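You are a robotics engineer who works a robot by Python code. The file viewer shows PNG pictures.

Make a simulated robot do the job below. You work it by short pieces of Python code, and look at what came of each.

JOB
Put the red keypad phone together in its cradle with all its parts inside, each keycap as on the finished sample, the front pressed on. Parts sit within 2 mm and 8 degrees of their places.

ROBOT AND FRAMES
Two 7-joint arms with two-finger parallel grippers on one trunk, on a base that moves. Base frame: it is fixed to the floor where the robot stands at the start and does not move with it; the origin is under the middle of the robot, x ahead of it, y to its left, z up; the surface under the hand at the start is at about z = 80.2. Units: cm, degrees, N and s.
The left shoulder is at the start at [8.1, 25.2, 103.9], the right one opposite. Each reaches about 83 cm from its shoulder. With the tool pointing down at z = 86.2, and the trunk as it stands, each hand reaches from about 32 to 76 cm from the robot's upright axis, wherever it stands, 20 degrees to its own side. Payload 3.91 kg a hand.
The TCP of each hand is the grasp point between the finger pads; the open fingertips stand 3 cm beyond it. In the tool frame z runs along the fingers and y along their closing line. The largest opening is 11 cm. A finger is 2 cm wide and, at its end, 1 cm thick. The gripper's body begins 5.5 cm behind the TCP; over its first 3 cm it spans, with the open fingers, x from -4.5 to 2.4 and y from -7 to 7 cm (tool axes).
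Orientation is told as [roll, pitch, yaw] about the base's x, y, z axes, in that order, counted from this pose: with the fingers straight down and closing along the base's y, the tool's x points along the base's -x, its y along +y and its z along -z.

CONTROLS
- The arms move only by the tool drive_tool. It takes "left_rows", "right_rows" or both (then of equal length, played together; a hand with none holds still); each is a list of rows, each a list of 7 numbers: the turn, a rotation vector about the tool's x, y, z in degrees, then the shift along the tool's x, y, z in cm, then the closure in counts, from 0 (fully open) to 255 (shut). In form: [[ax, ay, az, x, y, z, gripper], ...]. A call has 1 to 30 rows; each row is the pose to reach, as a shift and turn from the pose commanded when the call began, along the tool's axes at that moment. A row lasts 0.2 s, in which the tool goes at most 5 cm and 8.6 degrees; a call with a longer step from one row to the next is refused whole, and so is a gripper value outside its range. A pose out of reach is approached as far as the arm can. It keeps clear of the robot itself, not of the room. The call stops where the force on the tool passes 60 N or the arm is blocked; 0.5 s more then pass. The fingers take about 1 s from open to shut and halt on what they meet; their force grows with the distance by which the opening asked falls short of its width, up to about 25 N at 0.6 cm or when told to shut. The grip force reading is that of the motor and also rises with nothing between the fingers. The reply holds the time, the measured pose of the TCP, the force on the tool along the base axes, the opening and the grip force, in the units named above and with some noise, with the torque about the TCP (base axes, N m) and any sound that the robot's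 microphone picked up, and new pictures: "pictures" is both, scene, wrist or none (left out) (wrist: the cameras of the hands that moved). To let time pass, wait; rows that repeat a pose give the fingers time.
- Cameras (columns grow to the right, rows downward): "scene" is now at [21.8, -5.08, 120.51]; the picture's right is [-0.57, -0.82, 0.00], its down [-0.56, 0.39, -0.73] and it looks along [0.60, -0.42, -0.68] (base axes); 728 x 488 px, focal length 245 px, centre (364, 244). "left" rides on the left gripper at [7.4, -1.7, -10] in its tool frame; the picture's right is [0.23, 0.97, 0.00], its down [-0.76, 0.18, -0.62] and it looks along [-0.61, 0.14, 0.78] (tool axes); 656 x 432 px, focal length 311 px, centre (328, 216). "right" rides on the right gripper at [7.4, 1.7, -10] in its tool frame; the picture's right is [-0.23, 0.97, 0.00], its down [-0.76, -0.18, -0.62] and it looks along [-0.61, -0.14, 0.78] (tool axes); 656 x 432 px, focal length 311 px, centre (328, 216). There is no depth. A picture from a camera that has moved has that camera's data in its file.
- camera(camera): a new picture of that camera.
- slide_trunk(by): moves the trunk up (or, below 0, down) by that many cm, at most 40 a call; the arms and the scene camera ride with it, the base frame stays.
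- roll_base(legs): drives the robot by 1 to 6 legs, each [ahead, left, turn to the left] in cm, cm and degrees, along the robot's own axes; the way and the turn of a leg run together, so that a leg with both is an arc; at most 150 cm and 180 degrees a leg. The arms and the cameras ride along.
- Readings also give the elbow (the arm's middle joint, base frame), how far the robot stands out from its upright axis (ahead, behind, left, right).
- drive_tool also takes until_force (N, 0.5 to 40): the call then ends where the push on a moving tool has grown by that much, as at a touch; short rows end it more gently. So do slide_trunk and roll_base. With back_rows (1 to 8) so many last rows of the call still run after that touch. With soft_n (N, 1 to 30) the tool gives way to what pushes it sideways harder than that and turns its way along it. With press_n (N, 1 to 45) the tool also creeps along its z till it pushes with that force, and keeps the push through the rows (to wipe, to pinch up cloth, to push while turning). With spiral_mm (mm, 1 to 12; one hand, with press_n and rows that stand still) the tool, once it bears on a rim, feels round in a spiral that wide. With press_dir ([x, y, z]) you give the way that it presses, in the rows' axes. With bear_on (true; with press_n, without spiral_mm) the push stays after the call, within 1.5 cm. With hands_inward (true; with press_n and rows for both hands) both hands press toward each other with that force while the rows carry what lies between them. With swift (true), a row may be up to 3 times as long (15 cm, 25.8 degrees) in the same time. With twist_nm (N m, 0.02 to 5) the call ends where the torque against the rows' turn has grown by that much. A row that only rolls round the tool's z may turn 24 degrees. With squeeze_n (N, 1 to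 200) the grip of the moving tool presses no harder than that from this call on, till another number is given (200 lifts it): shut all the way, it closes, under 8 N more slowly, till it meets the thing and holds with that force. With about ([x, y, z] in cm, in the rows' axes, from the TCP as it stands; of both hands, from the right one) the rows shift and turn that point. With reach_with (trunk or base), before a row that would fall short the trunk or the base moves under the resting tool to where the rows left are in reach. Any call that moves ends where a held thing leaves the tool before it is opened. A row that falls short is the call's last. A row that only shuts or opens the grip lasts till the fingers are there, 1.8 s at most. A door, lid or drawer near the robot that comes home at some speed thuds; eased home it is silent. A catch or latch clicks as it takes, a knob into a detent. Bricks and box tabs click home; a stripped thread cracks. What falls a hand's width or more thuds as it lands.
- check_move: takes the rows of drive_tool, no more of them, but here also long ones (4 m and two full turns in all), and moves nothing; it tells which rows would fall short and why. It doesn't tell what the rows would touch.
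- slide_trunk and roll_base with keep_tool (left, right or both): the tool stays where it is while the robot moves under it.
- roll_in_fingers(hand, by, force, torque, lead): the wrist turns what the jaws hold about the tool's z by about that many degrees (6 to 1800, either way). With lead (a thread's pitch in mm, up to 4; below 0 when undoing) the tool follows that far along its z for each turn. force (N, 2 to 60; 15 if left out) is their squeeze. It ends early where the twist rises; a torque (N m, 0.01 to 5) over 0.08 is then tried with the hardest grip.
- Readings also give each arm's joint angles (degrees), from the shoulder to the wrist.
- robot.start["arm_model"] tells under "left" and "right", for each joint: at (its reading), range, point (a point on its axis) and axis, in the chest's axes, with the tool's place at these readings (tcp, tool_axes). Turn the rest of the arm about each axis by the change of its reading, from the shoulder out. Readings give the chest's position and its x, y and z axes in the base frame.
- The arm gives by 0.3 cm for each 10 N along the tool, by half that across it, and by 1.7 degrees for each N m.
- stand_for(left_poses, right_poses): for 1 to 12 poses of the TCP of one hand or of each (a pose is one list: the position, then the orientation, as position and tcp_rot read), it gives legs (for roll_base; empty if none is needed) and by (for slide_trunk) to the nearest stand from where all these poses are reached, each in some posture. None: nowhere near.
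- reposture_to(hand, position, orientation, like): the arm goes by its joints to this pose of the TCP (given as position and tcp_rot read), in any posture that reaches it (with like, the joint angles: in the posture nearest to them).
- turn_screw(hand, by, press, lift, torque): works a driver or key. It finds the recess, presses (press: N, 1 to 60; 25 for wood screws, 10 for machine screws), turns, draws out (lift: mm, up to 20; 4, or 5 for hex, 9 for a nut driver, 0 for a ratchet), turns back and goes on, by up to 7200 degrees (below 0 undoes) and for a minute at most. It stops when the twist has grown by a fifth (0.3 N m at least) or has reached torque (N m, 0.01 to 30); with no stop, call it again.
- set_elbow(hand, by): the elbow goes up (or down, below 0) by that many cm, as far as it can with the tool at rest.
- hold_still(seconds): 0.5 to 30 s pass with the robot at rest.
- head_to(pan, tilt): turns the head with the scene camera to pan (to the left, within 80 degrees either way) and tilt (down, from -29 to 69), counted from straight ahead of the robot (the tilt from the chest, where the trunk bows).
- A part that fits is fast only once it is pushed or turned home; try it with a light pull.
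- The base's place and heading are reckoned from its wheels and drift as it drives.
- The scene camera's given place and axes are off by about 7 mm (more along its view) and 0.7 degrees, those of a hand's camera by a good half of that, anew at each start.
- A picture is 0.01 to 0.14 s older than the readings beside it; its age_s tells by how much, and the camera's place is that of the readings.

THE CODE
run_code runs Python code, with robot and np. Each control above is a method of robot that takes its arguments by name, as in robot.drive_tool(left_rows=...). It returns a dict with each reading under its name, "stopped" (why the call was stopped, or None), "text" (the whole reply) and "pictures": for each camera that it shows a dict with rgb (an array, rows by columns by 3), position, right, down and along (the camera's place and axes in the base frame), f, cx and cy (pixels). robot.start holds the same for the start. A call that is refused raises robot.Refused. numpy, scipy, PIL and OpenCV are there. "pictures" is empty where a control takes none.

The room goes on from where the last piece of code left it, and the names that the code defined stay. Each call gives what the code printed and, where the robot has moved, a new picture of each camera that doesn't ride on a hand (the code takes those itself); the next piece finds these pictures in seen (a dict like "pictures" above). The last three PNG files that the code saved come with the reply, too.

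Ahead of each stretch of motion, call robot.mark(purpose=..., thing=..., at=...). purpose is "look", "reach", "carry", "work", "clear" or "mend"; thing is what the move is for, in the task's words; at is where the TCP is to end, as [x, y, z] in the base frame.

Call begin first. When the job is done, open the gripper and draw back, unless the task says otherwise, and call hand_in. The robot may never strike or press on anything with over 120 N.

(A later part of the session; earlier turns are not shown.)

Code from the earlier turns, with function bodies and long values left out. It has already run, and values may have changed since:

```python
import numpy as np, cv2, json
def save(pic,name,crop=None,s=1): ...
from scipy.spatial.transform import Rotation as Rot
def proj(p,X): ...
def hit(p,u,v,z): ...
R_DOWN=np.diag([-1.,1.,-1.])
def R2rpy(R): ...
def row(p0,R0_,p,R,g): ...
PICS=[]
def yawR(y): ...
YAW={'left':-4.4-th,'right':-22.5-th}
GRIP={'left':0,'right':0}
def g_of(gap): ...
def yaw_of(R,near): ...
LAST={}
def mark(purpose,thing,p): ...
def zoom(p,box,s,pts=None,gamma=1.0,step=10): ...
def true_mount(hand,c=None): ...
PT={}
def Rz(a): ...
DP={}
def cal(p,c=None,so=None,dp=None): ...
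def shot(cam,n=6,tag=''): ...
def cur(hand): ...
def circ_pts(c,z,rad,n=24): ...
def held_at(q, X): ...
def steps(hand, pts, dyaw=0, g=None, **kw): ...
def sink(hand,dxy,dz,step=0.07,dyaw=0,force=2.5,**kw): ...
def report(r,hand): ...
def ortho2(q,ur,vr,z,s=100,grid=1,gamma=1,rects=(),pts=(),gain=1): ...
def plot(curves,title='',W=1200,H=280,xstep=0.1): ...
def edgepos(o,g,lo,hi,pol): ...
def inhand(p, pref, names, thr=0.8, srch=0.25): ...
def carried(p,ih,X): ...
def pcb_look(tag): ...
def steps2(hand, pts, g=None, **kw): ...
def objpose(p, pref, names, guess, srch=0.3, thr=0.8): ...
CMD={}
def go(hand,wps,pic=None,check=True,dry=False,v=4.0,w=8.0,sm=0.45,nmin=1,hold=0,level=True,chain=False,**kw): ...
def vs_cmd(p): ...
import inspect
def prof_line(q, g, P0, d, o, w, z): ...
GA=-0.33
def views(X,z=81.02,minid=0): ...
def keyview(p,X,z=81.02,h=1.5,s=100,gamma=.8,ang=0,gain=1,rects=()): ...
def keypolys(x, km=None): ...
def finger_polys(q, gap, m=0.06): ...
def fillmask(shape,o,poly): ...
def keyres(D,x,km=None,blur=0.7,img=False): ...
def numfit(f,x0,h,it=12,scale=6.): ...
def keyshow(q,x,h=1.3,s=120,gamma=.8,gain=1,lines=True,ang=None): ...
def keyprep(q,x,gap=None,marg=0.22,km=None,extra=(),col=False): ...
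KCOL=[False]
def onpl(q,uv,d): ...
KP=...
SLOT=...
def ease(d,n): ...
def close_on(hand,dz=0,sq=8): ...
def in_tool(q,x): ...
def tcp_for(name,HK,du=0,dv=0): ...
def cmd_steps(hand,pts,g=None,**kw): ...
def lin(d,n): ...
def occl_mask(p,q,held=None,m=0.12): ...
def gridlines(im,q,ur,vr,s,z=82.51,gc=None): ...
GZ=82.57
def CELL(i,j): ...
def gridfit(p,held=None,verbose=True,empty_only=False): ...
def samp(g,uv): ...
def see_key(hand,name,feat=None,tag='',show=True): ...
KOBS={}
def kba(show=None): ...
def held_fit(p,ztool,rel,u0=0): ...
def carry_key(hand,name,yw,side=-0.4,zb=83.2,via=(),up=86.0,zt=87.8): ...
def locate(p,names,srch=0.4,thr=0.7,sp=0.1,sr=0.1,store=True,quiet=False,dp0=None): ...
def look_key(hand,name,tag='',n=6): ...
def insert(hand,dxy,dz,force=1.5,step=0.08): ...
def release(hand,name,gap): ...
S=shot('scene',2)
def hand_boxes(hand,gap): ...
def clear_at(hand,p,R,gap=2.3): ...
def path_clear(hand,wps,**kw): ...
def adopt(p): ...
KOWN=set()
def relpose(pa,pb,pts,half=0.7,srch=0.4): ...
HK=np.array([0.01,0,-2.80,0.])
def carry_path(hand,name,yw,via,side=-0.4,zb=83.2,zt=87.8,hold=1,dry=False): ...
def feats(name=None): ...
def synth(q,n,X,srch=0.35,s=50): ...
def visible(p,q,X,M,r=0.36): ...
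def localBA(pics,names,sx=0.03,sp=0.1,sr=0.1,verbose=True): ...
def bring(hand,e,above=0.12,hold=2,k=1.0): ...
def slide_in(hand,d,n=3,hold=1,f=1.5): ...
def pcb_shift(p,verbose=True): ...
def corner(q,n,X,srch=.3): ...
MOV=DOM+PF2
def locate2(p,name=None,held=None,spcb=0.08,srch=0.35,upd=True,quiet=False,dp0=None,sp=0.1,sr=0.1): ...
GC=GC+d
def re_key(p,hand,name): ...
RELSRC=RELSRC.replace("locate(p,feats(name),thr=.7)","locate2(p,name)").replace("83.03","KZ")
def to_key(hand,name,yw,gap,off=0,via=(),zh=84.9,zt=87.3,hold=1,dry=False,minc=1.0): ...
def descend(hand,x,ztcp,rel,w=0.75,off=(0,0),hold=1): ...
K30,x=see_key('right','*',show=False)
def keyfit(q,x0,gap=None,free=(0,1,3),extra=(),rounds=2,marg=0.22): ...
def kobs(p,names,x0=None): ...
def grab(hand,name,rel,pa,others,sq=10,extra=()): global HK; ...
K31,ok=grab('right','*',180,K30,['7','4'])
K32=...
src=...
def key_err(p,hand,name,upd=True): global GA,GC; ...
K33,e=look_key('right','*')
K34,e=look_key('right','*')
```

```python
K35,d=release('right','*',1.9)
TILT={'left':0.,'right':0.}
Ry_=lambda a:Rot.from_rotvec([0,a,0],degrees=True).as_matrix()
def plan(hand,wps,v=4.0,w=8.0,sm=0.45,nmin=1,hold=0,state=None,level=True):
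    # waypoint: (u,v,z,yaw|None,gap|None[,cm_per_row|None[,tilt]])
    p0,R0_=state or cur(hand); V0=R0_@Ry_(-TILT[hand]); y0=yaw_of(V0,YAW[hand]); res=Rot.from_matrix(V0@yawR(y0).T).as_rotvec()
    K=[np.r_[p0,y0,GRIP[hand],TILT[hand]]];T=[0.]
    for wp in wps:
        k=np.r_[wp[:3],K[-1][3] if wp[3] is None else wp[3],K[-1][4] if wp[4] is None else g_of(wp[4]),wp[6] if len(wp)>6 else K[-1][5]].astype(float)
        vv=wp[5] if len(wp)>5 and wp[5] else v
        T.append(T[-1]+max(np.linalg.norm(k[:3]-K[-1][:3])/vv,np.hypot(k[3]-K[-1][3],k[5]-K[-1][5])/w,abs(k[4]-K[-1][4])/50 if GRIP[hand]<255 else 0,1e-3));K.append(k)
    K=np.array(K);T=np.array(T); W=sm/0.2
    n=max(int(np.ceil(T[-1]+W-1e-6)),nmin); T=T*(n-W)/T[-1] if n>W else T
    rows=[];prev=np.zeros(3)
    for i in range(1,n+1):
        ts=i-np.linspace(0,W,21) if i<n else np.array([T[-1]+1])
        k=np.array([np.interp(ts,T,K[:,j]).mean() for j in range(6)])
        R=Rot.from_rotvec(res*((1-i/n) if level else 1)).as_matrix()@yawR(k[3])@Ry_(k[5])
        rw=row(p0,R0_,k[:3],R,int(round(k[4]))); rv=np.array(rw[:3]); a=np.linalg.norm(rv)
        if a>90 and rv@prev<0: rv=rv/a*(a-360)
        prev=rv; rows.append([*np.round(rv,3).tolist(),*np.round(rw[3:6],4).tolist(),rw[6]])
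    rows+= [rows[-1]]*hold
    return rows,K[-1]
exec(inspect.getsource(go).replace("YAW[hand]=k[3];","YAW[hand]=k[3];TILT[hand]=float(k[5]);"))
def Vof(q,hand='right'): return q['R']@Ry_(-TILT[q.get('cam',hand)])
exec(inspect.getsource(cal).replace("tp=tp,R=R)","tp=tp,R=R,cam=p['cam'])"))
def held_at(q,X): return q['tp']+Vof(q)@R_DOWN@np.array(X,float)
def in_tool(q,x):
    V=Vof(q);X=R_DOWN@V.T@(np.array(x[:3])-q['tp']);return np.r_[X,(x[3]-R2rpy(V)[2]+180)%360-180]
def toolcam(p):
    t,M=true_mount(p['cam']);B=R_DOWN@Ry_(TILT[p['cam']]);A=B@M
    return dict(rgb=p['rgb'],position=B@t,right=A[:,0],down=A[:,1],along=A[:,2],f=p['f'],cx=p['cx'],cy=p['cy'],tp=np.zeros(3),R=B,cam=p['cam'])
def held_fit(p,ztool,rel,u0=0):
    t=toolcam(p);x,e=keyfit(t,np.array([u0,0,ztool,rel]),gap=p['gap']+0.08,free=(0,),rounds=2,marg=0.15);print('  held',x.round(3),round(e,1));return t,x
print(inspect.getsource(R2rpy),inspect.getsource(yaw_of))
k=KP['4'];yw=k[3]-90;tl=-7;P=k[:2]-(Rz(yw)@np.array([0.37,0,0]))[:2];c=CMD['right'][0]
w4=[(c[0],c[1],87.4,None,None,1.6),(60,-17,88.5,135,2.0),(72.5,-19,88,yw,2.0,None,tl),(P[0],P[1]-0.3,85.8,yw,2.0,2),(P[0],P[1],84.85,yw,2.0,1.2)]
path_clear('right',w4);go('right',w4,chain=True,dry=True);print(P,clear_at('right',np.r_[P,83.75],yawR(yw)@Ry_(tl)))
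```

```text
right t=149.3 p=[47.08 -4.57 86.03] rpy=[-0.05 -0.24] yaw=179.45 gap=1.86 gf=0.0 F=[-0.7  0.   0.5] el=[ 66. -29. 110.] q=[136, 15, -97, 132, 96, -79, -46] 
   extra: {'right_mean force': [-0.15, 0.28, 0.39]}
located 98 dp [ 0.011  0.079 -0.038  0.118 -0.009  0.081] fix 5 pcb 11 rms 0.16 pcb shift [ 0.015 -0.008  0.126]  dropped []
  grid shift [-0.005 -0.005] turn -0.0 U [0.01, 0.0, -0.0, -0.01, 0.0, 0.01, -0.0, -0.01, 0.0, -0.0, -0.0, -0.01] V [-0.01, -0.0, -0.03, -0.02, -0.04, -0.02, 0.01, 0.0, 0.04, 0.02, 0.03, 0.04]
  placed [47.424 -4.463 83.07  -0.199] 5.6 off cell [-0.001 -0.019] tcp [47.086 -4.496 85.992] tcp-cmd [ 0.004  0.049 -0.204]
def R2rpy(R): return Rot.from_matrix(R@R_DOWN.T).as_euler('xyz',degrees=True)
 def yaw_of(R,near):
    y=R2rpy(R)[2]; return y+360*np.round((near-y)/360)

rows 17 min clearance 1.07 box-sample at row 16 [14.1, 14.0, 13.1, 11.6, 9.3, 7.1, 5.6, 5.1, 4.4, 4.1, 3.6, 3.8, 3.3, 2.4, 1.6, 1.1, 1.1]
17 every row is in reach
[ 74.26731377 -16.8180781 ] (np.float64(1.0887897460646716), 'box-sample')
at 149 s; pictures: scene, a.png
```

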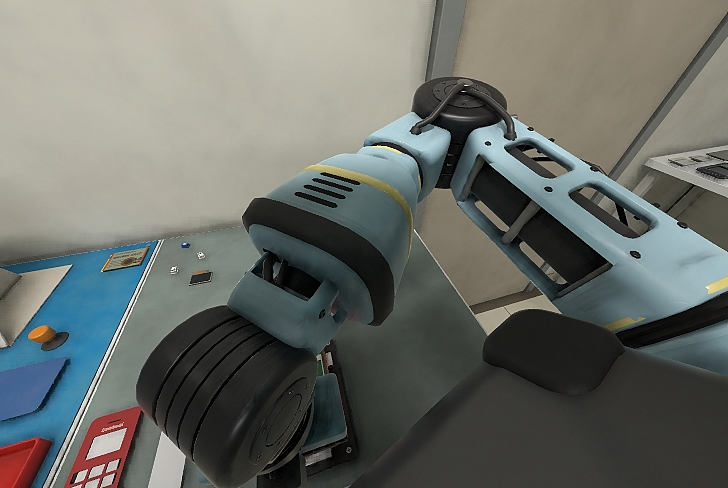

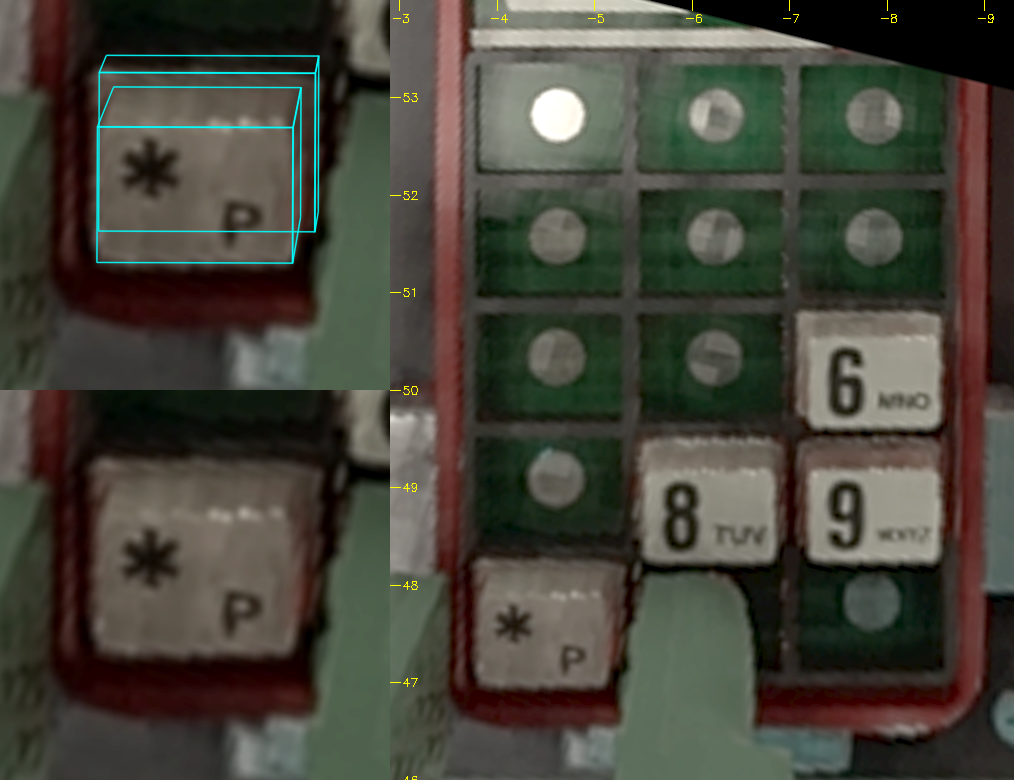

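```python
w4=[(c[0],c[1],87.4,None,None,1.6),(60,-17,88.5,135,2.0),(72.5,-19.3,88,yw,2.0,None,tl),(P[0],P[1]-0.9,85.1,yw,2.0,1.6)]
path_clear('right',w4);mark('reach','keycap 4',(P[0],P[1],83.75))
go('right',w4,chain=True)
K36,x=see_key('right','4')
S=shot('scene',4);save(zoom(S,(270,170,420,300),7),'c.png')
```

```text
rows 17 min clearance 1.95 box-sample at row 16 [14.1, 14.0, 13.1, 11.7, 9.4, 7.3, 5.6, 5.2, 4.5, 4.2, 3.8, 4.0, 3.8, 3.1, 2.5, 2.1, 2.0]
right t=153.2 p=[ 74.37 -17.85  85.13] rpy=[ 0.21 -6.95] yaw=90.93 gap=1.97 gf=0.1 F=[ 0.4 -0.   0.6] el=[ 63. -48. 108.] q=[135, 51, -104, 107, 98, -76, -18] 
  key [ 74.347 -16.604  81.02  181.634] rms 7.2 tcp [ 74.372 -17.849  85.128] [ 0.21 -6.95 90.93] fk z 85.13 raw z 85.13 in tool [ 1.248 -0.01  -4.107 90.681] tcp-cmd [ 0.105 -0.131  0.028]
Traceback (most recent call last):
  File "code166", line 4, in <module>
    K36,x=see_key('right','4')
          ~~~~~~~^^^^^^^^^^^^^
  File "code126", line 17, in see_key
    if show: save(np.hstack([keyshow(q,x,s=160,gain=1.4),keyshow(q,x,s=160,lines=False,gain=1.4)]),'a.png');save(p,'b.png',s=1.5)
                             ~~~~~~~^^^^^^^^^^^^^^^^^^^^
  File "code105", line 72, in keyshow
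    ang=x[3] if ang is None else ang;z=x[2];im=keyview(q,x,z,h,s,gamma,ang,gain)
                                               ~~~~~~~^^^^^^^^^^^^^^^^^^^^^^^^^^
  File "code104", line 2, in keyview
    q=cal(p) if 'cam' in p else p
      ~~~^^^
ValueError: too many values to unpack (expected 2)
at 153 s; pictures: scene
```

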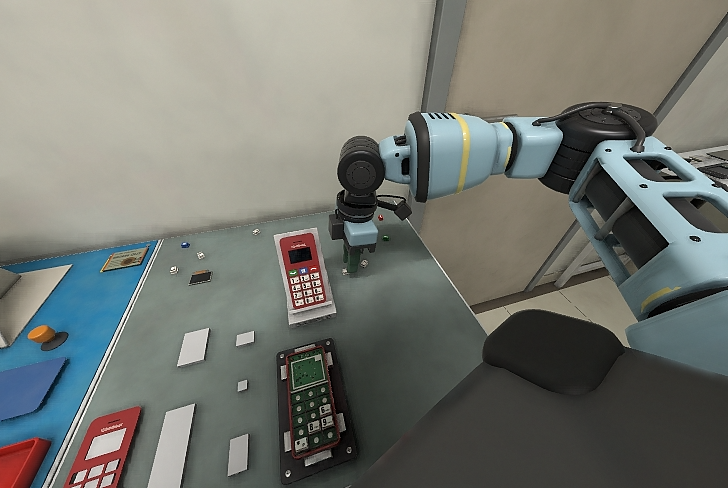

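```python
exec(inspect.getsource(keyview).replace("if 'cam' in p","if 'id' in p"))
K36=PICS[-1];save(K36,'b.png',s=1.5)
kobs(K36,['4','7']);KD=kba([K36['id']]);q=adopt(K36)
res=q['tp']-CMD['right'][0];tgt=np.r_[KP['4'][:2]-(Rz(91.6)@np.array([0.37,0,0]))[:2],83.74];d=tgt-CMD['right'][0]-0.75*res;print(d)
r=cmd_steps('right',[(d[0]*a,d[1]*a,d[2]*b,0.3) for a,b in((.35,.1),(.7,.3),(.95,.55),(1,.85),(1,1),(1,1))],until_force=3)
K37,x=see_key('right','4');kobs(K37,['4','7']);KD=kba([K36['id'],K37['id']]);q=adopt(K37);print(in_tool(q,KP['4']))
S=shot('scene',4);save(zoom(S,(270,170,420,300),7),'c.png')
```

```text
99 [('4', [74.35, -16.6, 81.02, 181.63], 7.2), ('7', [75.41, -20.98, 81.02, 219.45], 7.2)]
  pic 99 tcp [ 74.294 -17.691  85.114] sd z 0.043
  tcp [ 74.294 -17.691  85.114] tcp-cmd [0.027 0.027 0.014]
[-0.01665058  0.87446596 -1.37081155]
right t=154.5 p=[ 74.35 -16.93  83.87] rpy=[ 0.27 -7.  ] yaw=91.50 gap=1.97 gf=0.0 F=[ 0.2 -0.7  0. ] el=[ 63. -48. 107.] q=[133, 49, -104, 107, 96, -75, -17] 
   fk moved [-0.022  0.919 -1.258] [0.04 0.06 0.58] asked [-0.017  0.874 -1.371  0.3  ]
  key [ 74.333 -16.498  81.02  182.854] rms 7.6 tcp [ 74.351 -16.93   83.87 ] [ 0.27 -7.   91.5 ] fk z 83.87 raw z 83.76 in tool [ 0.432 -0.008 -2.85  91.324] tcp-cmd [ 0.1   -0.086  0.141]
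100 [('4', [74.33, -16.5, 81.02, 182.85], 7.6), ('7', [75.4, -20.9, 81.02, 219.36], 7.6)]
  pic 99 tcp [ 74.295 -17.695  85.116] sd z 0.043
  pic 100 tcp [ 74.291 -16.834  83.806] sd z 0.039
  tcp [ 74.291 -16.834  83.806] tcp-cmd [0.041 0.01  0.077]
[ 0.37919593  0.00582771 -2.7859873  90.05735585]
at 155 s; pictures: scene, a.png, b.png, c.png
```

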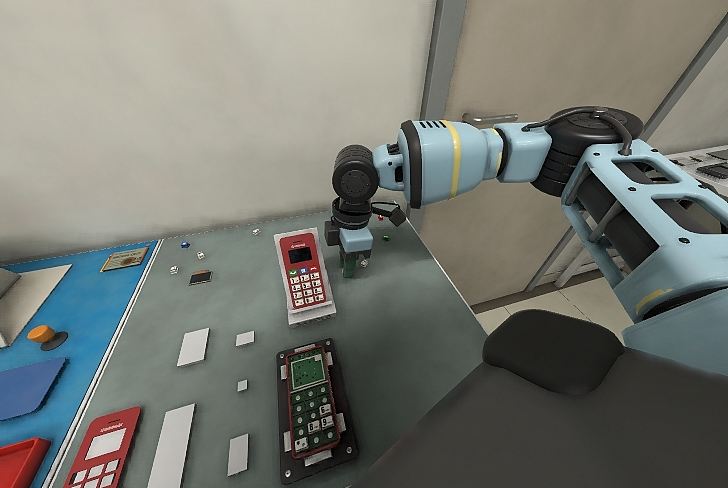

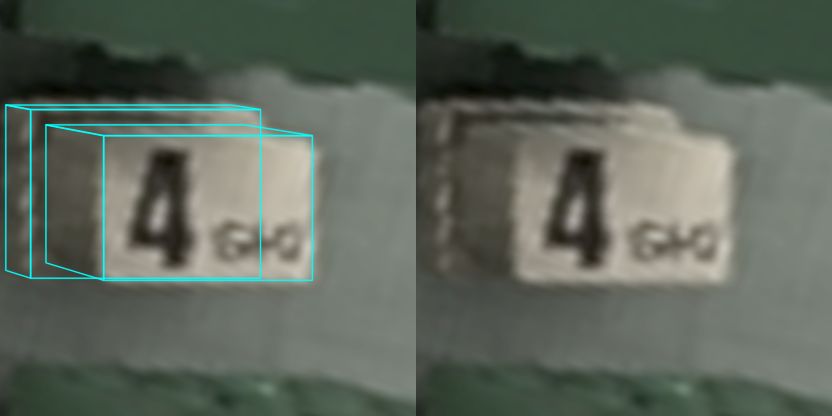

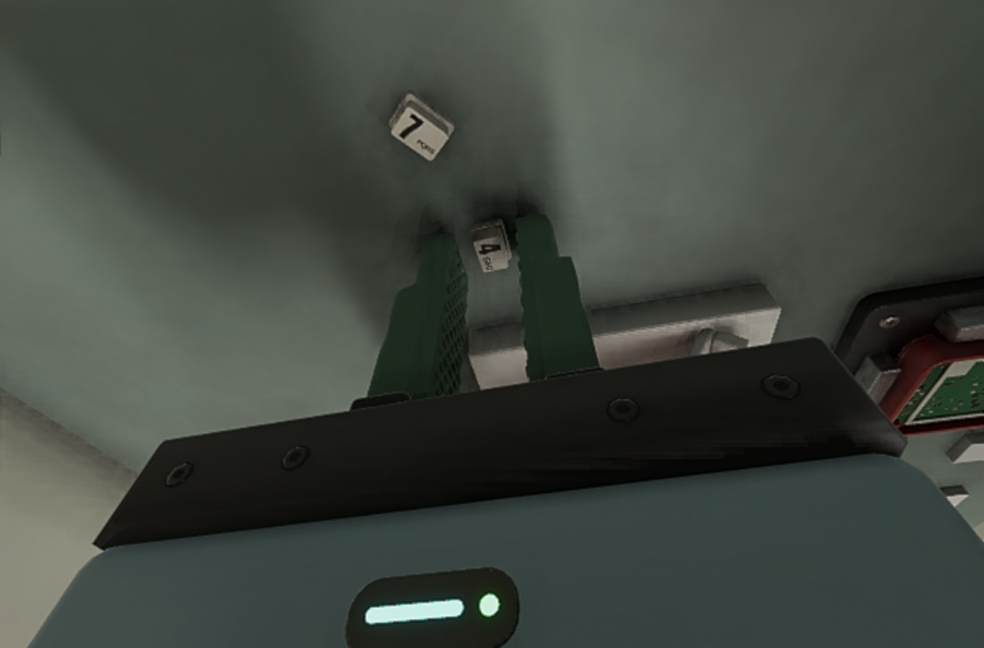

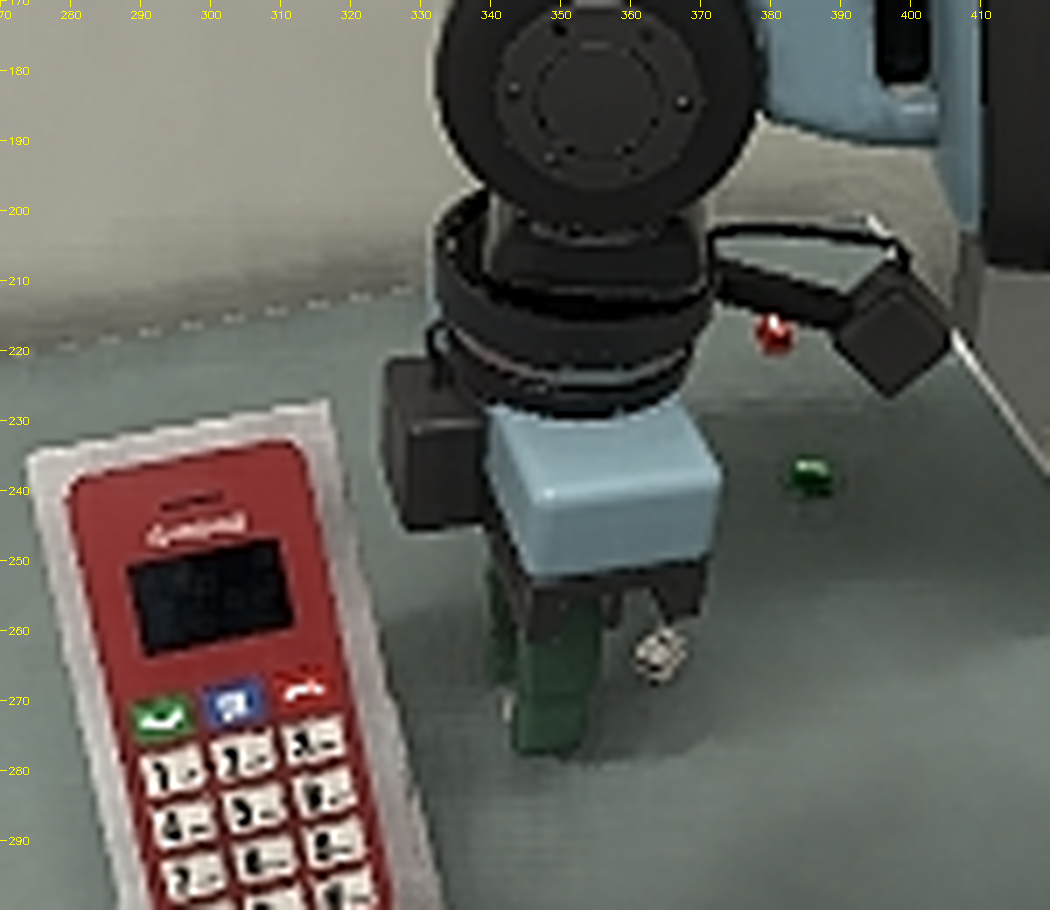

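```python
K38,ok=grab('right','4',90,K37,['7'],extra=[(64.72,-12.24,81.4),(76.1,-12.33,81.4)])
via=[(73.2,-18.8,87,100,None),(62,-19,88.3,175,None)]
carry_path('right','4',270,via,dry=True,hold=0)
```

```text
right t=155.5 p=[ 74.44 -16.96  83.87] rpy=[ 0.16 -6.97] yaw=91.42 gap=0.85 gf=18.1 F=[ 0.1  0.2 -0.3] el=[ 63. -48. 107.] q=[133, 49, -104, 106, 96, -75, -17] 
   extra: {'right_mean force': [0.08, 0.11, 0.13]}
   fk moved [ 0.09  -0.029  0.003]
[ 75.3 -20.8  81. ] 0.99 [ 64.7 -12.2  81.4] 1.0 [ 76.1 -12.3  81.4] 0.96 
  moved [-0.004 -0.021  0.065] res [[0.25, -0.02], [-0.0, -0.24], [-7.7, 0.61]]
  expected [ 0.405  0.013 -2.851 90.192]
  held [ 0.446  0.    -2.851 90.   ] 4.7
  grip ok [ 0.43   0.    -2.851 90.   ]
rows 27 min clearance 1.14 box-sample at row 0 [1.1, 1.6, 2.2, 3.3, 2.9, 3.0, 3.2, 3.9, 4.5, 4.7, 5.3, 5.5, 5.5, 5.4, 4.6, 4.9, 4.9, 5.8, 6.9, 7.7, 8.4, 9.2, 10.0, 10.9, 11.5, 11.9, 12.0]
27 every row is in reach
at 156 s; pictures: scene, a.png
```

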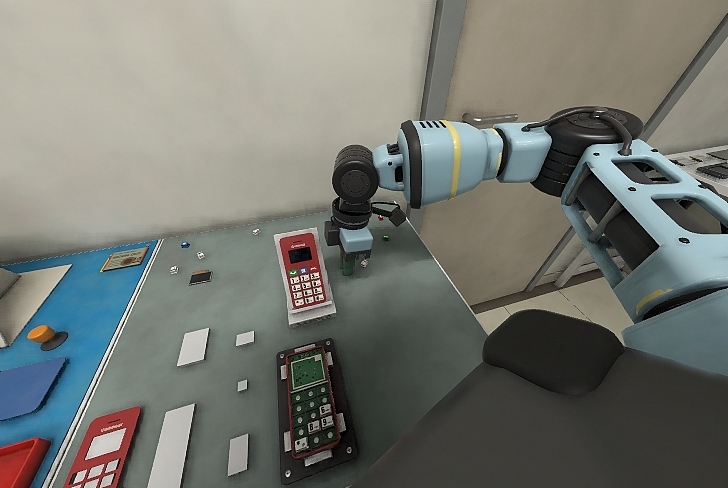

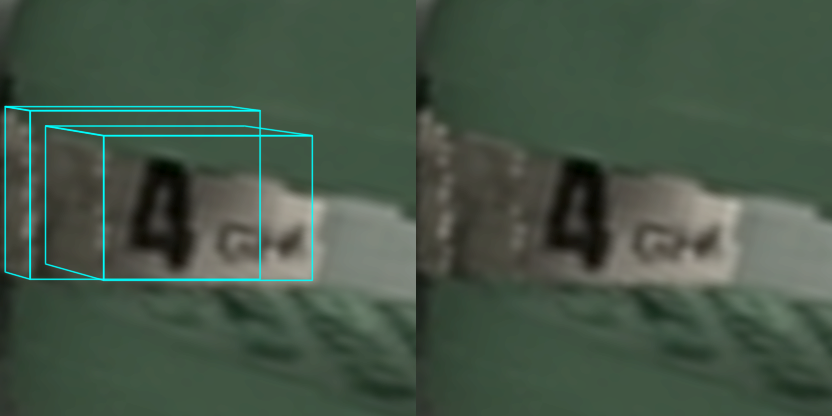

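```python
HK=np.array([0.395,0,-2.79,90.])
exec(inspect.getsource(key_err).replace("R2rpy(q['R'])","R2rpy(Vof(q))"))
carry_path('right','4',270,via,hold=1)
K39,e=look_key('right','4');save(K39,'b.png',s=1.5)
```

```text
rows 27 min clearance 1.14 box-sample at row 0 [1.1, 1.6, 2.2, 3.3, 2.9, 3.0, 3.2, 3.9, 4.5, 4.8, 5.3, 5.5, 5.5, 5.4, 4.6, 4.9, 4.9, 5.8, 7.0, 7.7, 8.4, 9.2, 10.0, 10.9, 11.6, 11.9, 12.0]
right t=161.2 p=[50.   -4.27 86.96] rpy=[-0.17 -7.19] yaw=269.32 gap=0.85 gf=17.6 F=[ 0.8 -0.7  0.1] el=[ 67. -28. 108.] q=[133, 14, -93, 124, 101, -90, -142] 
located 103 dp [ 0.031  0.034 -0.155 -0.076 -0.014  0.082] fix 2 pcb 7 rms 0.15 pcb shift [-0.017  0.049 -0.056] (taken) dropped []
  grid shift [-0.01  0.06] turn -0.1 U [-0.01, -0.02, 0.07, 0.0] V [0.06, 0.06, 0.06]
  tcp [50.03  -4.237 86.809] [ -0.15  -0.27 -90.62] | to cell [ 0.047  0.234 -0.651] dyaw 0.29 | tcp-cmd [-0.041  0.219  0.019] GC [50.053 -6.134] -0.33
at 161 s; pictures: scene, b.png
```

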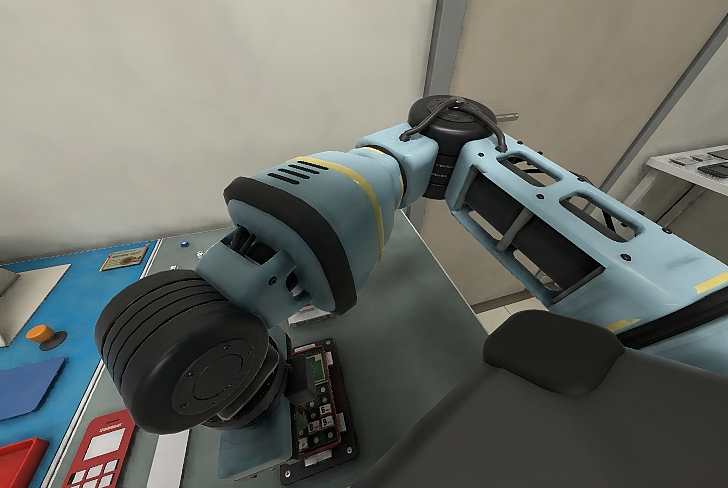

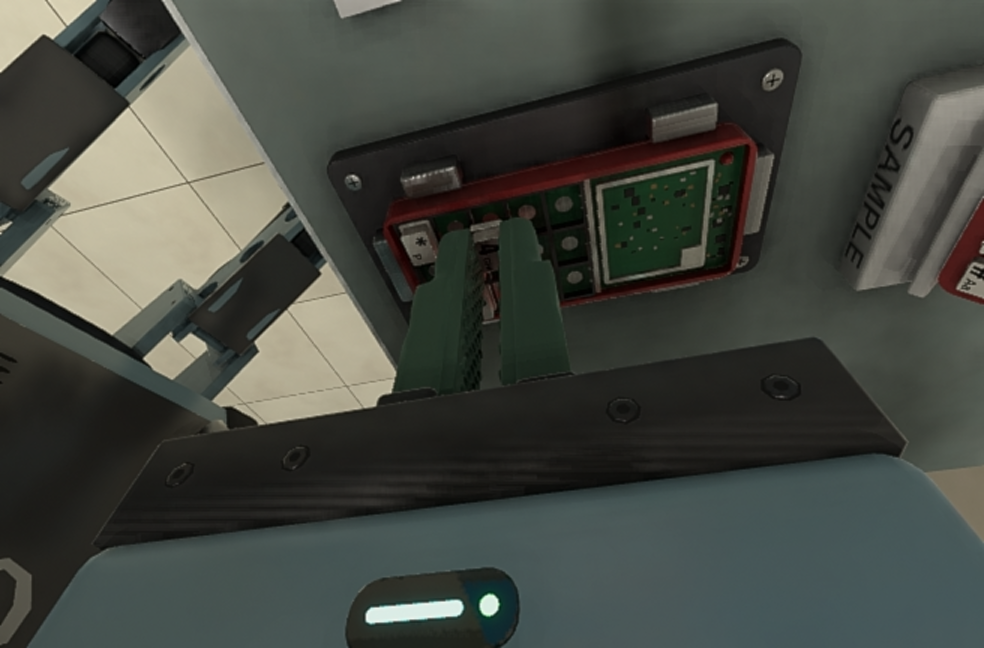

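```python
o=np.array([52.5,-6.1,0])
for n in MOV: PT[n]=(PT[n]-o-[-0.017,0.049,0])@Rz(-0.056)+o
# take the small shift seen in the last three pictures
for n in MOV: PT[n]=(PT[n]-o)@Rz(0.08).T+o+[0.012,-0.007,0]
GC=np.array([50.058,-6.168]);GA=-0.25
locate2(K39,'4',held=np.r_[held_at(cal(K39),HK[:3]),0],spcb=0.008,upd=False);q=cal(K39)
print({n:(hit(q,*uv,PT[n][2])-PT[n])[:2].round(2).tolist() for n,uv in K39['loc'].items()})
for n in('scr1','scr2'): print(n,PT[n],synth(q,n,PT[n])[0]-PT[n])
e=key_err(K39,'right','4',upd=False)
```

```text
located 103 dp [ 0.045  0.033 -0.12  -0.093  0.01   0.082] fix 2 pcb 7 rms 0.25 pcb shift [-0.007  0.018  0.001]  dropped []
{'scr1': [-0.01, -0.02], 'scr2': [0.03, -0.02], 'Pd00': [-0.0, 0.01], 'Ppcb_sq': [-0.02, 0.03], 'Ppc1': [-0.01, 0.02], 'Pc3': [-0.01, 0.02], 'Pc4': [-0.01, 0.02], 'Pfl': [-0.0, 0.05], 'Pfr': [-0.02, 0.03]}
scr1 [45.50043396 -2.39461678 81.0866938 ] [-0.01480399 -0.01862235  0.        ]
scr2 [59.66793921 -2.46171214 81.07956238] [ 0.03436127 -0.02300312  0.        ]
  grid shift [0.005 0.025] turn -0.0 U [0.01, -0.0, 0.09, 0.01] V [0.03, 0.03, 0.03]
  tcp [50.044 -4.238 86.844] [ -0.18  -0.28 -90.62] | to cell [ 0.037  0.202 -0.686] dyaw 0.37 | tcp-cmd [-0.027  0.218  0.054] GC [50.058 -6.168] -0.25
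at 161 s; pictures: none, as the robot has not moved
```

```python
SPCB=[0.008]
def re_key(p,hand,name):
    locate2(p,name,held=np.r_[held_at(cal(p),HK[:3]),0],spcb=SPCB[0],upd=SPCB[0]>0.02);return key_err(p,hand,name)
GC=GC+[0.005,0.025]
bring('right',np.array([0.035,0.225,-0.68]),above=0.06)
K40,e=look_key('right','4');save(zoom(K40,(290,110,370,210),8,gamma=.6),'a.png')
```

```text
right t=162.1 p=[50.15 -4.12 86.25] rpy=[-0.19 -7.05] yaw=269.32 gap=0.85 gf=17.1 F=[-0.  -0.2 -0.7] el=[ 67. -28. 108.] q=[132, 14, -94, 124, 100, -90, -142] 
   extra: {'right_mean force': [0.07, -0.11, 0.24]}
   fk moved [ 0.15   0.151 -0.711] [ 0.14  0.02 -0.01] asked [ 0.035  0.225 -0.62   0.   ]
located 104 dp [ 0.026  0.014 -0.075 -0.005 -0.045  0.016] fix 1 pcb 7 rms 0.15 pcb shift [ 0.002  0.004 -0.024]  dropped ['scr2']
  grid shift [-0.005 -0.015] turn -0.0 U [-0.0] V [-0.01, -0.02]
  tcp [50.175 -4.106 86.177] [ -0.14  -0.06 -90.69] | to cell [-0.094  0.073 -0.018] dyaw 0.44 | tcp-cmd [0.069 0.124 0.007] GC [50.06  -6.152] -0.25
at 162 s; pictures: scene, a.png
```

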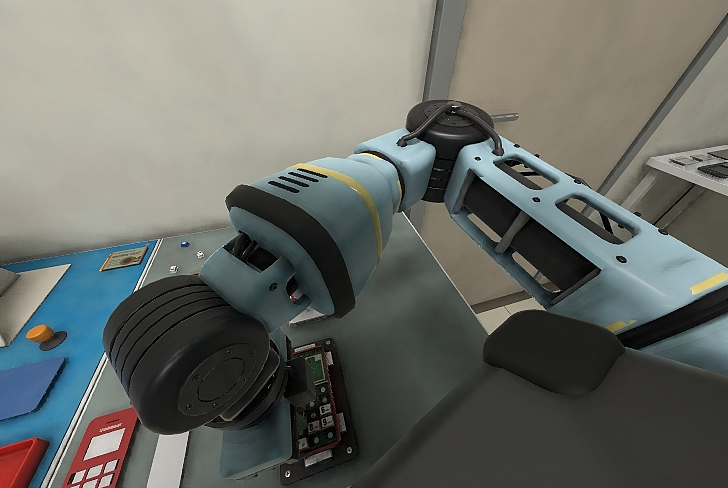

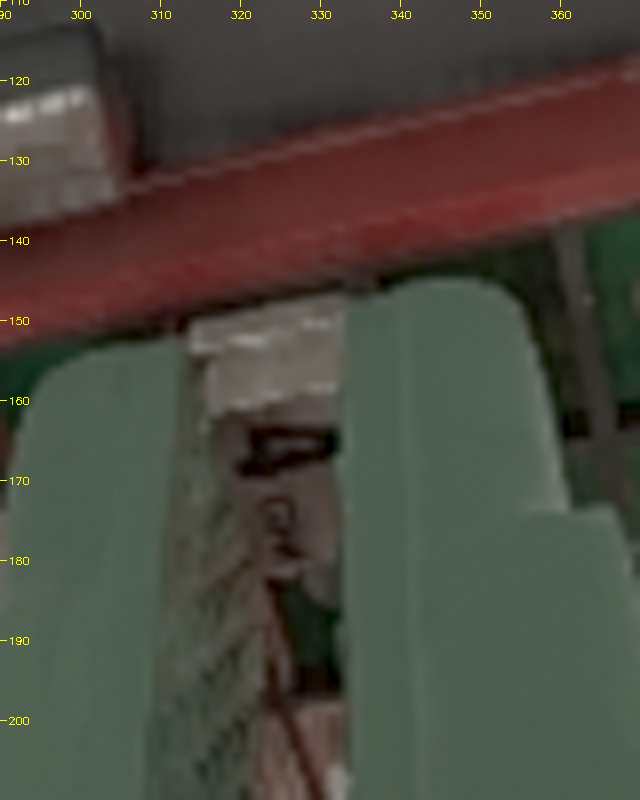

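```python
slide_in('right',(-0.08,0.06),2,2)
K41,e=look_key('right','4')
save(np.hstack([zoom(K40,(290,110,370,210),8,gamma=.6),zoom(K41,(290,110,370,210),8,gamma=.6)]),'a.png')
```

```text
right t=163.1 p=[50.04 -4.1  86.04] rpy=[-0.16 -7.09] yaw=269.41 gap=0.85 gf=18.1 F=[-0.6  0.3 -0.5] el=[ 66. -28. 108.] q=[132, 14, -94, 124, 100, -89, -142] 
   extra: {'right_mean force': [0.05, -0.01, -0.15]}
   fk moved [-0.111  0.02  -0.209] [-0.04 -0.03  0.1 ] asked [-0.08  0.06  0.    0.  ]
located 105 dp [ 0.042  0.013 -0.098 -0.091 -0.009  0.036] fix 2 pcb 7 rms 0.26 pcb shift [-0.008  0.021  0.007]  dropped []
  grid shift [-0.02  0.01] turn -0.0 U [-0.02] V [0.01, 0.02]
  tcp [50.08  -4.087 85.945] [ -0.15  -0.18 -90.57] | to cell [-0.011  0.068  0.214] dyaw 0.32 | tcp-cmd [ 0.054  0.083 -0.225] GC [50.048 -6.146] -0.25
at 163 s; pictures: scene, a.png
```

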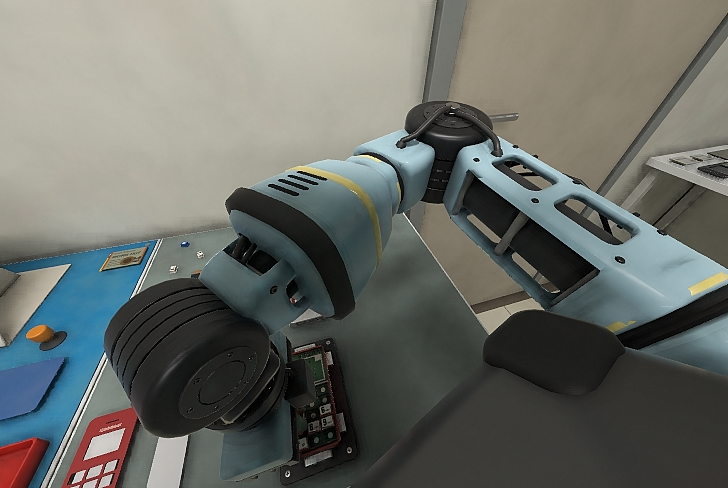

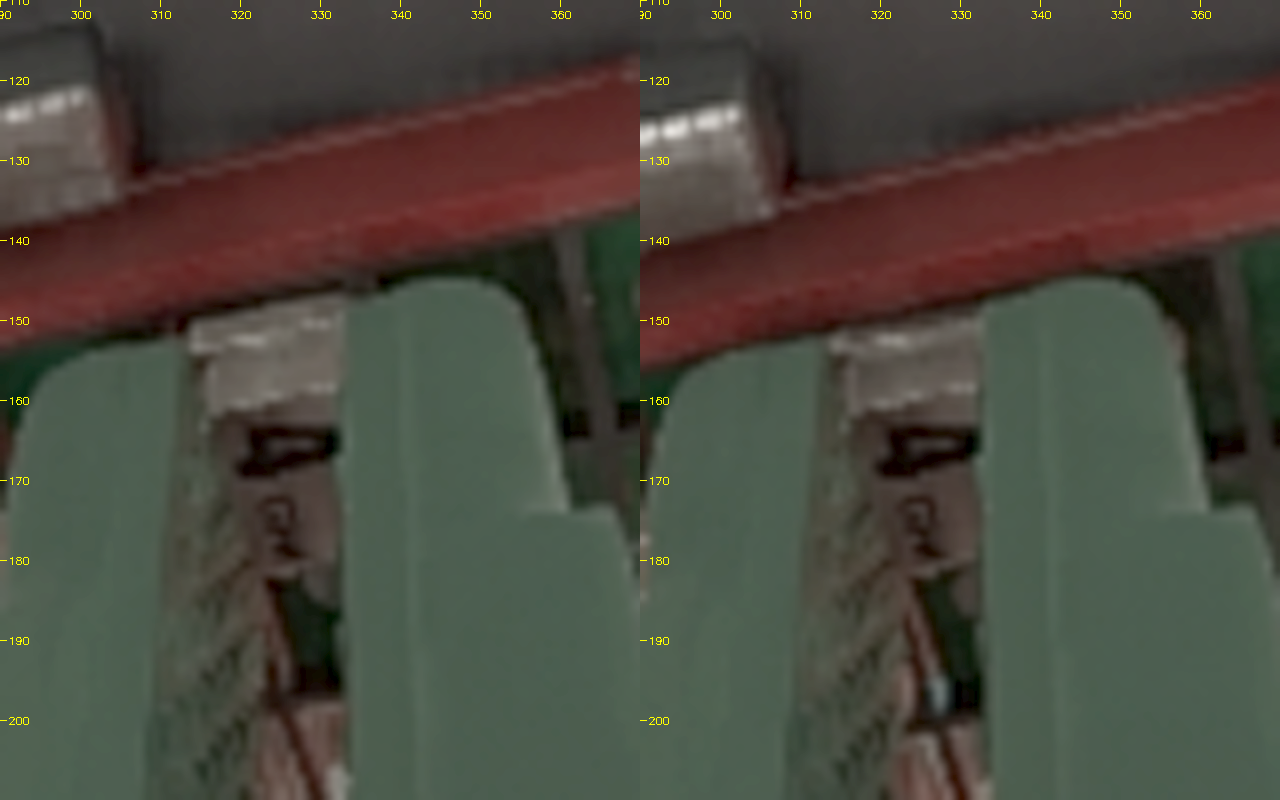

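```python
RELSRC=RELSRC.replace("locate2(p,name)","locate2(p,name,spcb=SPCB[0],upd=SPCB[0]>0.02)");exec(RELSRC)
K42,d=release('right','4',1.5)
k=KP['3'];yw=k[3]+180
via=[(59,-6,94,240,None,None,-3),(69,-7,99.5,200,2.3,None,0),(81,-6,99.5,155,2.3),(85.5,-4.5,94,yw,2.3)]
to_key('right','3',yw,2.3,off=0.38,via=via,dry=True)
```

```text
right t=163.7 p=[50.04 -4.1  86.04] rpy=[-0.16 -7.09] yaw=269.41 gap=1.53 gf=0.1 F=[ 0.3 -0.2  0.5] el=[ 66. -28. 108.] q=[132, 14, -94, 124, 100, -89, -142] 
   extra: {'right_mean force': [-0.2, 0.13, 0.04]}
located 106 dp [ 0.041  0.012 -0.11  -0.112 -0.004  0.033] fix 2 pcb 7 rms 0.24 pcb shift [-0.008  0.02   0.014]  dropped []
  grid shift [0 0] turn -0.0 U [] V []
  placed [50.062 -4.452 83.07  -0.502] 7.8 off cell [ 0.006 -0.026] tcp [50.08  -4.089 85.933] tcp-cmd [ 0.054  0.081 -0.237]
rows 23 min clearance 3.14 cam-wall at row 22 [11.9, 11.5, 10.5, 9.2, 8.3, 7.5, 6.7, 6.0, 5.3, 4.6, 3.7, 3.3, 3.2, 3.4, 3.9, 4.4, 4.8, 5.2, 4.4, 4.1, 3.6, 3.3, 3.1]
24 every row is in reach
at 164 s; pictures: scene, a.png
```

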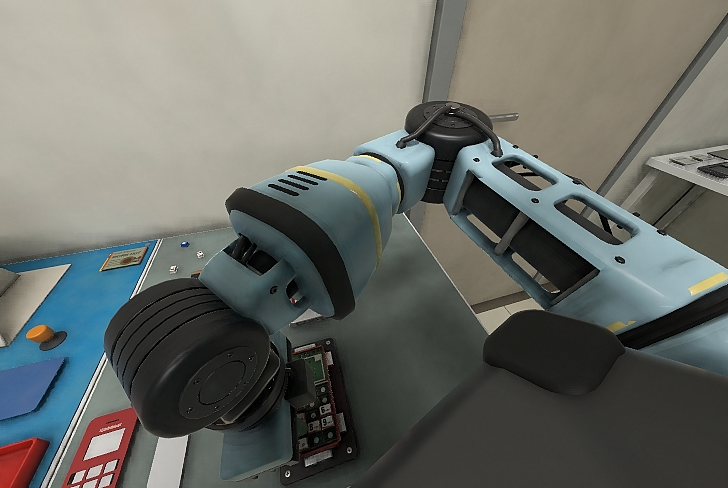

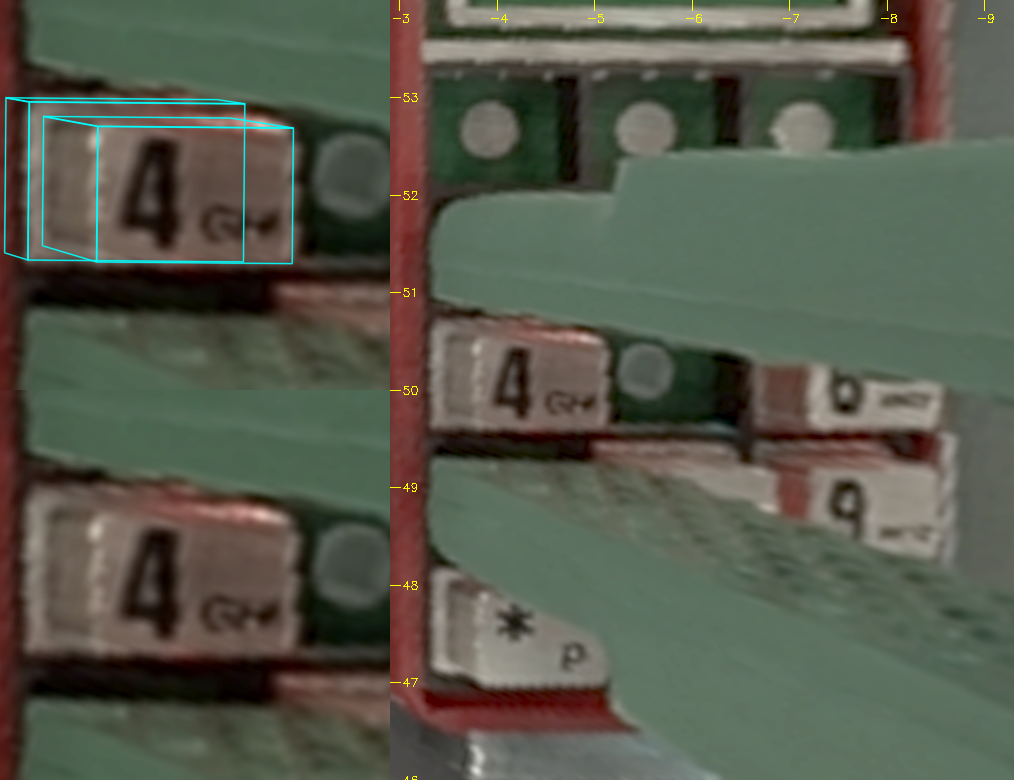

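```python
to_key('right','3',yw,2.3,off=0.38,via=via)
K43,x=see_key('right','3')
```

```text
rows 23 min clearance 3.14 cam-wall at row 22 [11.9, 11.5, 10.5, 9.2, 8.3, 7.5, 6.7, 6.0, 5.3, 4.6, 3.7, 3.3, 3.2, 3.4, 3.9, 4.4, 4.8, 5.2, 4.4, 4.1, 3.6, 3.3, 3.1]
right t=168.7 p=[86.58 -4.77 84.86] rpy=[0.3  0.09] yaw=138.79 gap=2.34 gf=0.2 F=[ 1.2  0.1 -0.3] el=[ 67. -28. 106.] q=[129, 14, -103, 52, 101, -85, -84] 
  key [ 86.306  -4.436  81.02  -40.939] rms 7.2 tcp [86.579 -4.773 84.857] [  0.3    0.09 138.79] fk z 84.86 raw z 84.86 in tool [   0.433   -0.093   -3.836 -179.729] tcp-cmd [-0.127 -0.226 -0.043]
at 169 s; pictures: scene, a.png, b.png
```

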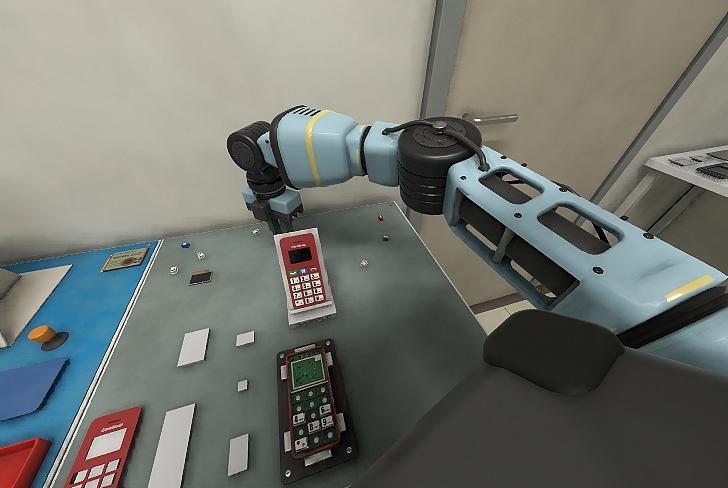

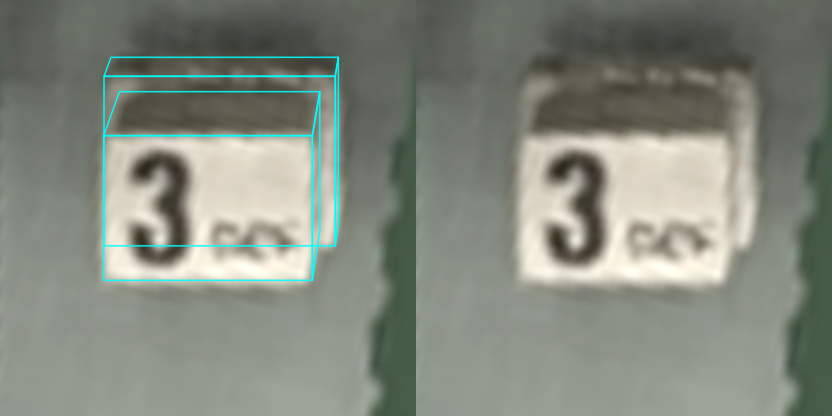

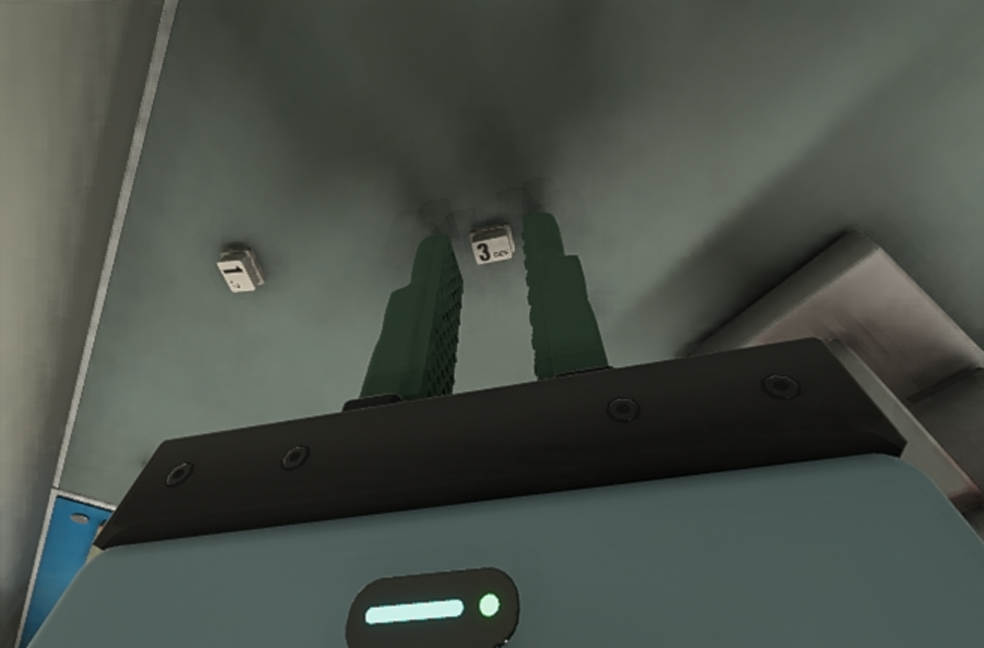

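```python
print(proj(cal(K43),[81.2,-3.9,81.02])*1.5)
def pick(hand,name,rel,others,off=0,zt=83.84,zr=(83.76,83.91),extra=(),sq=10):
    global KD
    ph=PICS[-1] if PICS[-1]['cam']==hand else [p for p in PICS if p['cam']==hand][-1]
    kobs(ph,[name]+others);KD=kba([ph['id']]);adopt(ph)
    descend(hand,KP[name],zt,rel,off=(off,0))
    p=shot(hand,6,name+' low');kobs(p,[name]+others);KD=kba([ph['id'],p['id']]);q=adopt(p);pre=in_tool(q,KP[name]);print('  in tool',pre.round(3),'fk z %.2f raw %.2f'%(p['tp'][0][2],LAST['r'][hand+'_position'][2]))
    if not(zr[0]<=q['tp'][2]<=zr[1] and abs(pre[0]-off)<0.2 and abs(pre[1])<0.25): print('NOT closing');return p,False
    return grab(hand,name,rel,p,[n for n in others if (p['id'],n) in KOBS],sq=sq,extra=extra)
K44,ok=pick('right','3',180,['1'],off=0.38,extra=[(76.1,-12.33,81.4)])
```

```text
[587.80634934 324.99769584]
107 [('3', [86.31, -4.44, 81.02, -40.94], 7.2), ('1', [93.4, 1.98, 81.02, 221.21], 8.7)]
  pic 107 tcp [86.709 -4.676 84.94 ] sd z 0.037
  tcp [86.709 -4.676 84.94 ] tcp-cmd [ 0.003 -0.129  0.04 ]
right t=169.6 p=[86.57 -4.51 83.79] rpy=[0.16 0.12] yaw=138.88 gap=2.34 gf=0.1 F=[-0.3 -0.7 -0.2] el=[ 67. -28. 106.] q=[128, 14, -103, 51, 100, -84, -84] 
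   fk moved [-0.006  0.266 -1.062] [ 0.09 -0.12  0.09] asked [-0.008  0.09  -1.09   0.   ]
108 [('3', [86.32, -4.4, 81.02, -40.96], 6.4), ('1', [93.45, 2.08, 81.02, 221.53], 8.8)]
  pic 107 tcp [86.704 -4.68  84.936] sd z 0.036
  pic 108 tcp [86.658 -4.417 83.793] sd z 0.031
  tcp [86.658 -4.417 83.793] tcp-cmd [-0.04   0.04  -0.017]
  in tool [   0.264    0.078   -2.773 -179.79 ] fk z 83.79 raw 83.82
right t=171.1 p=[86.57 -4.51 83.8 ] rpy=[0.16 0.13] yaw=138.88 gap=1.25 gf=8.1 F=[-0.5 -0.3 -0.6] el=[ 67. -28. 106.] q=[128, 14, -103, 51, 100, -84, -84] 
   extra: {'right_mean force': [-0.04, 0.27, 0.24]}
   fk moved [0.001 0.    0.002]
[93.5  2.2 81. ] 0.99 [ 76.1 -12.3  81.4] 1.0 
  moved [ 0.015 -0.023 -0.003] res [[-0.0, -0.02], [0.0, 0.01]]
  expected [   0.292    0.069   -2.77  -179.762]
  held [  0.323   0.     -2.77  180.   ] 5.0
  grip ok [  0.31   0.    -2.77 180.  ]
at 171 s; pictures: scene, a.png
```

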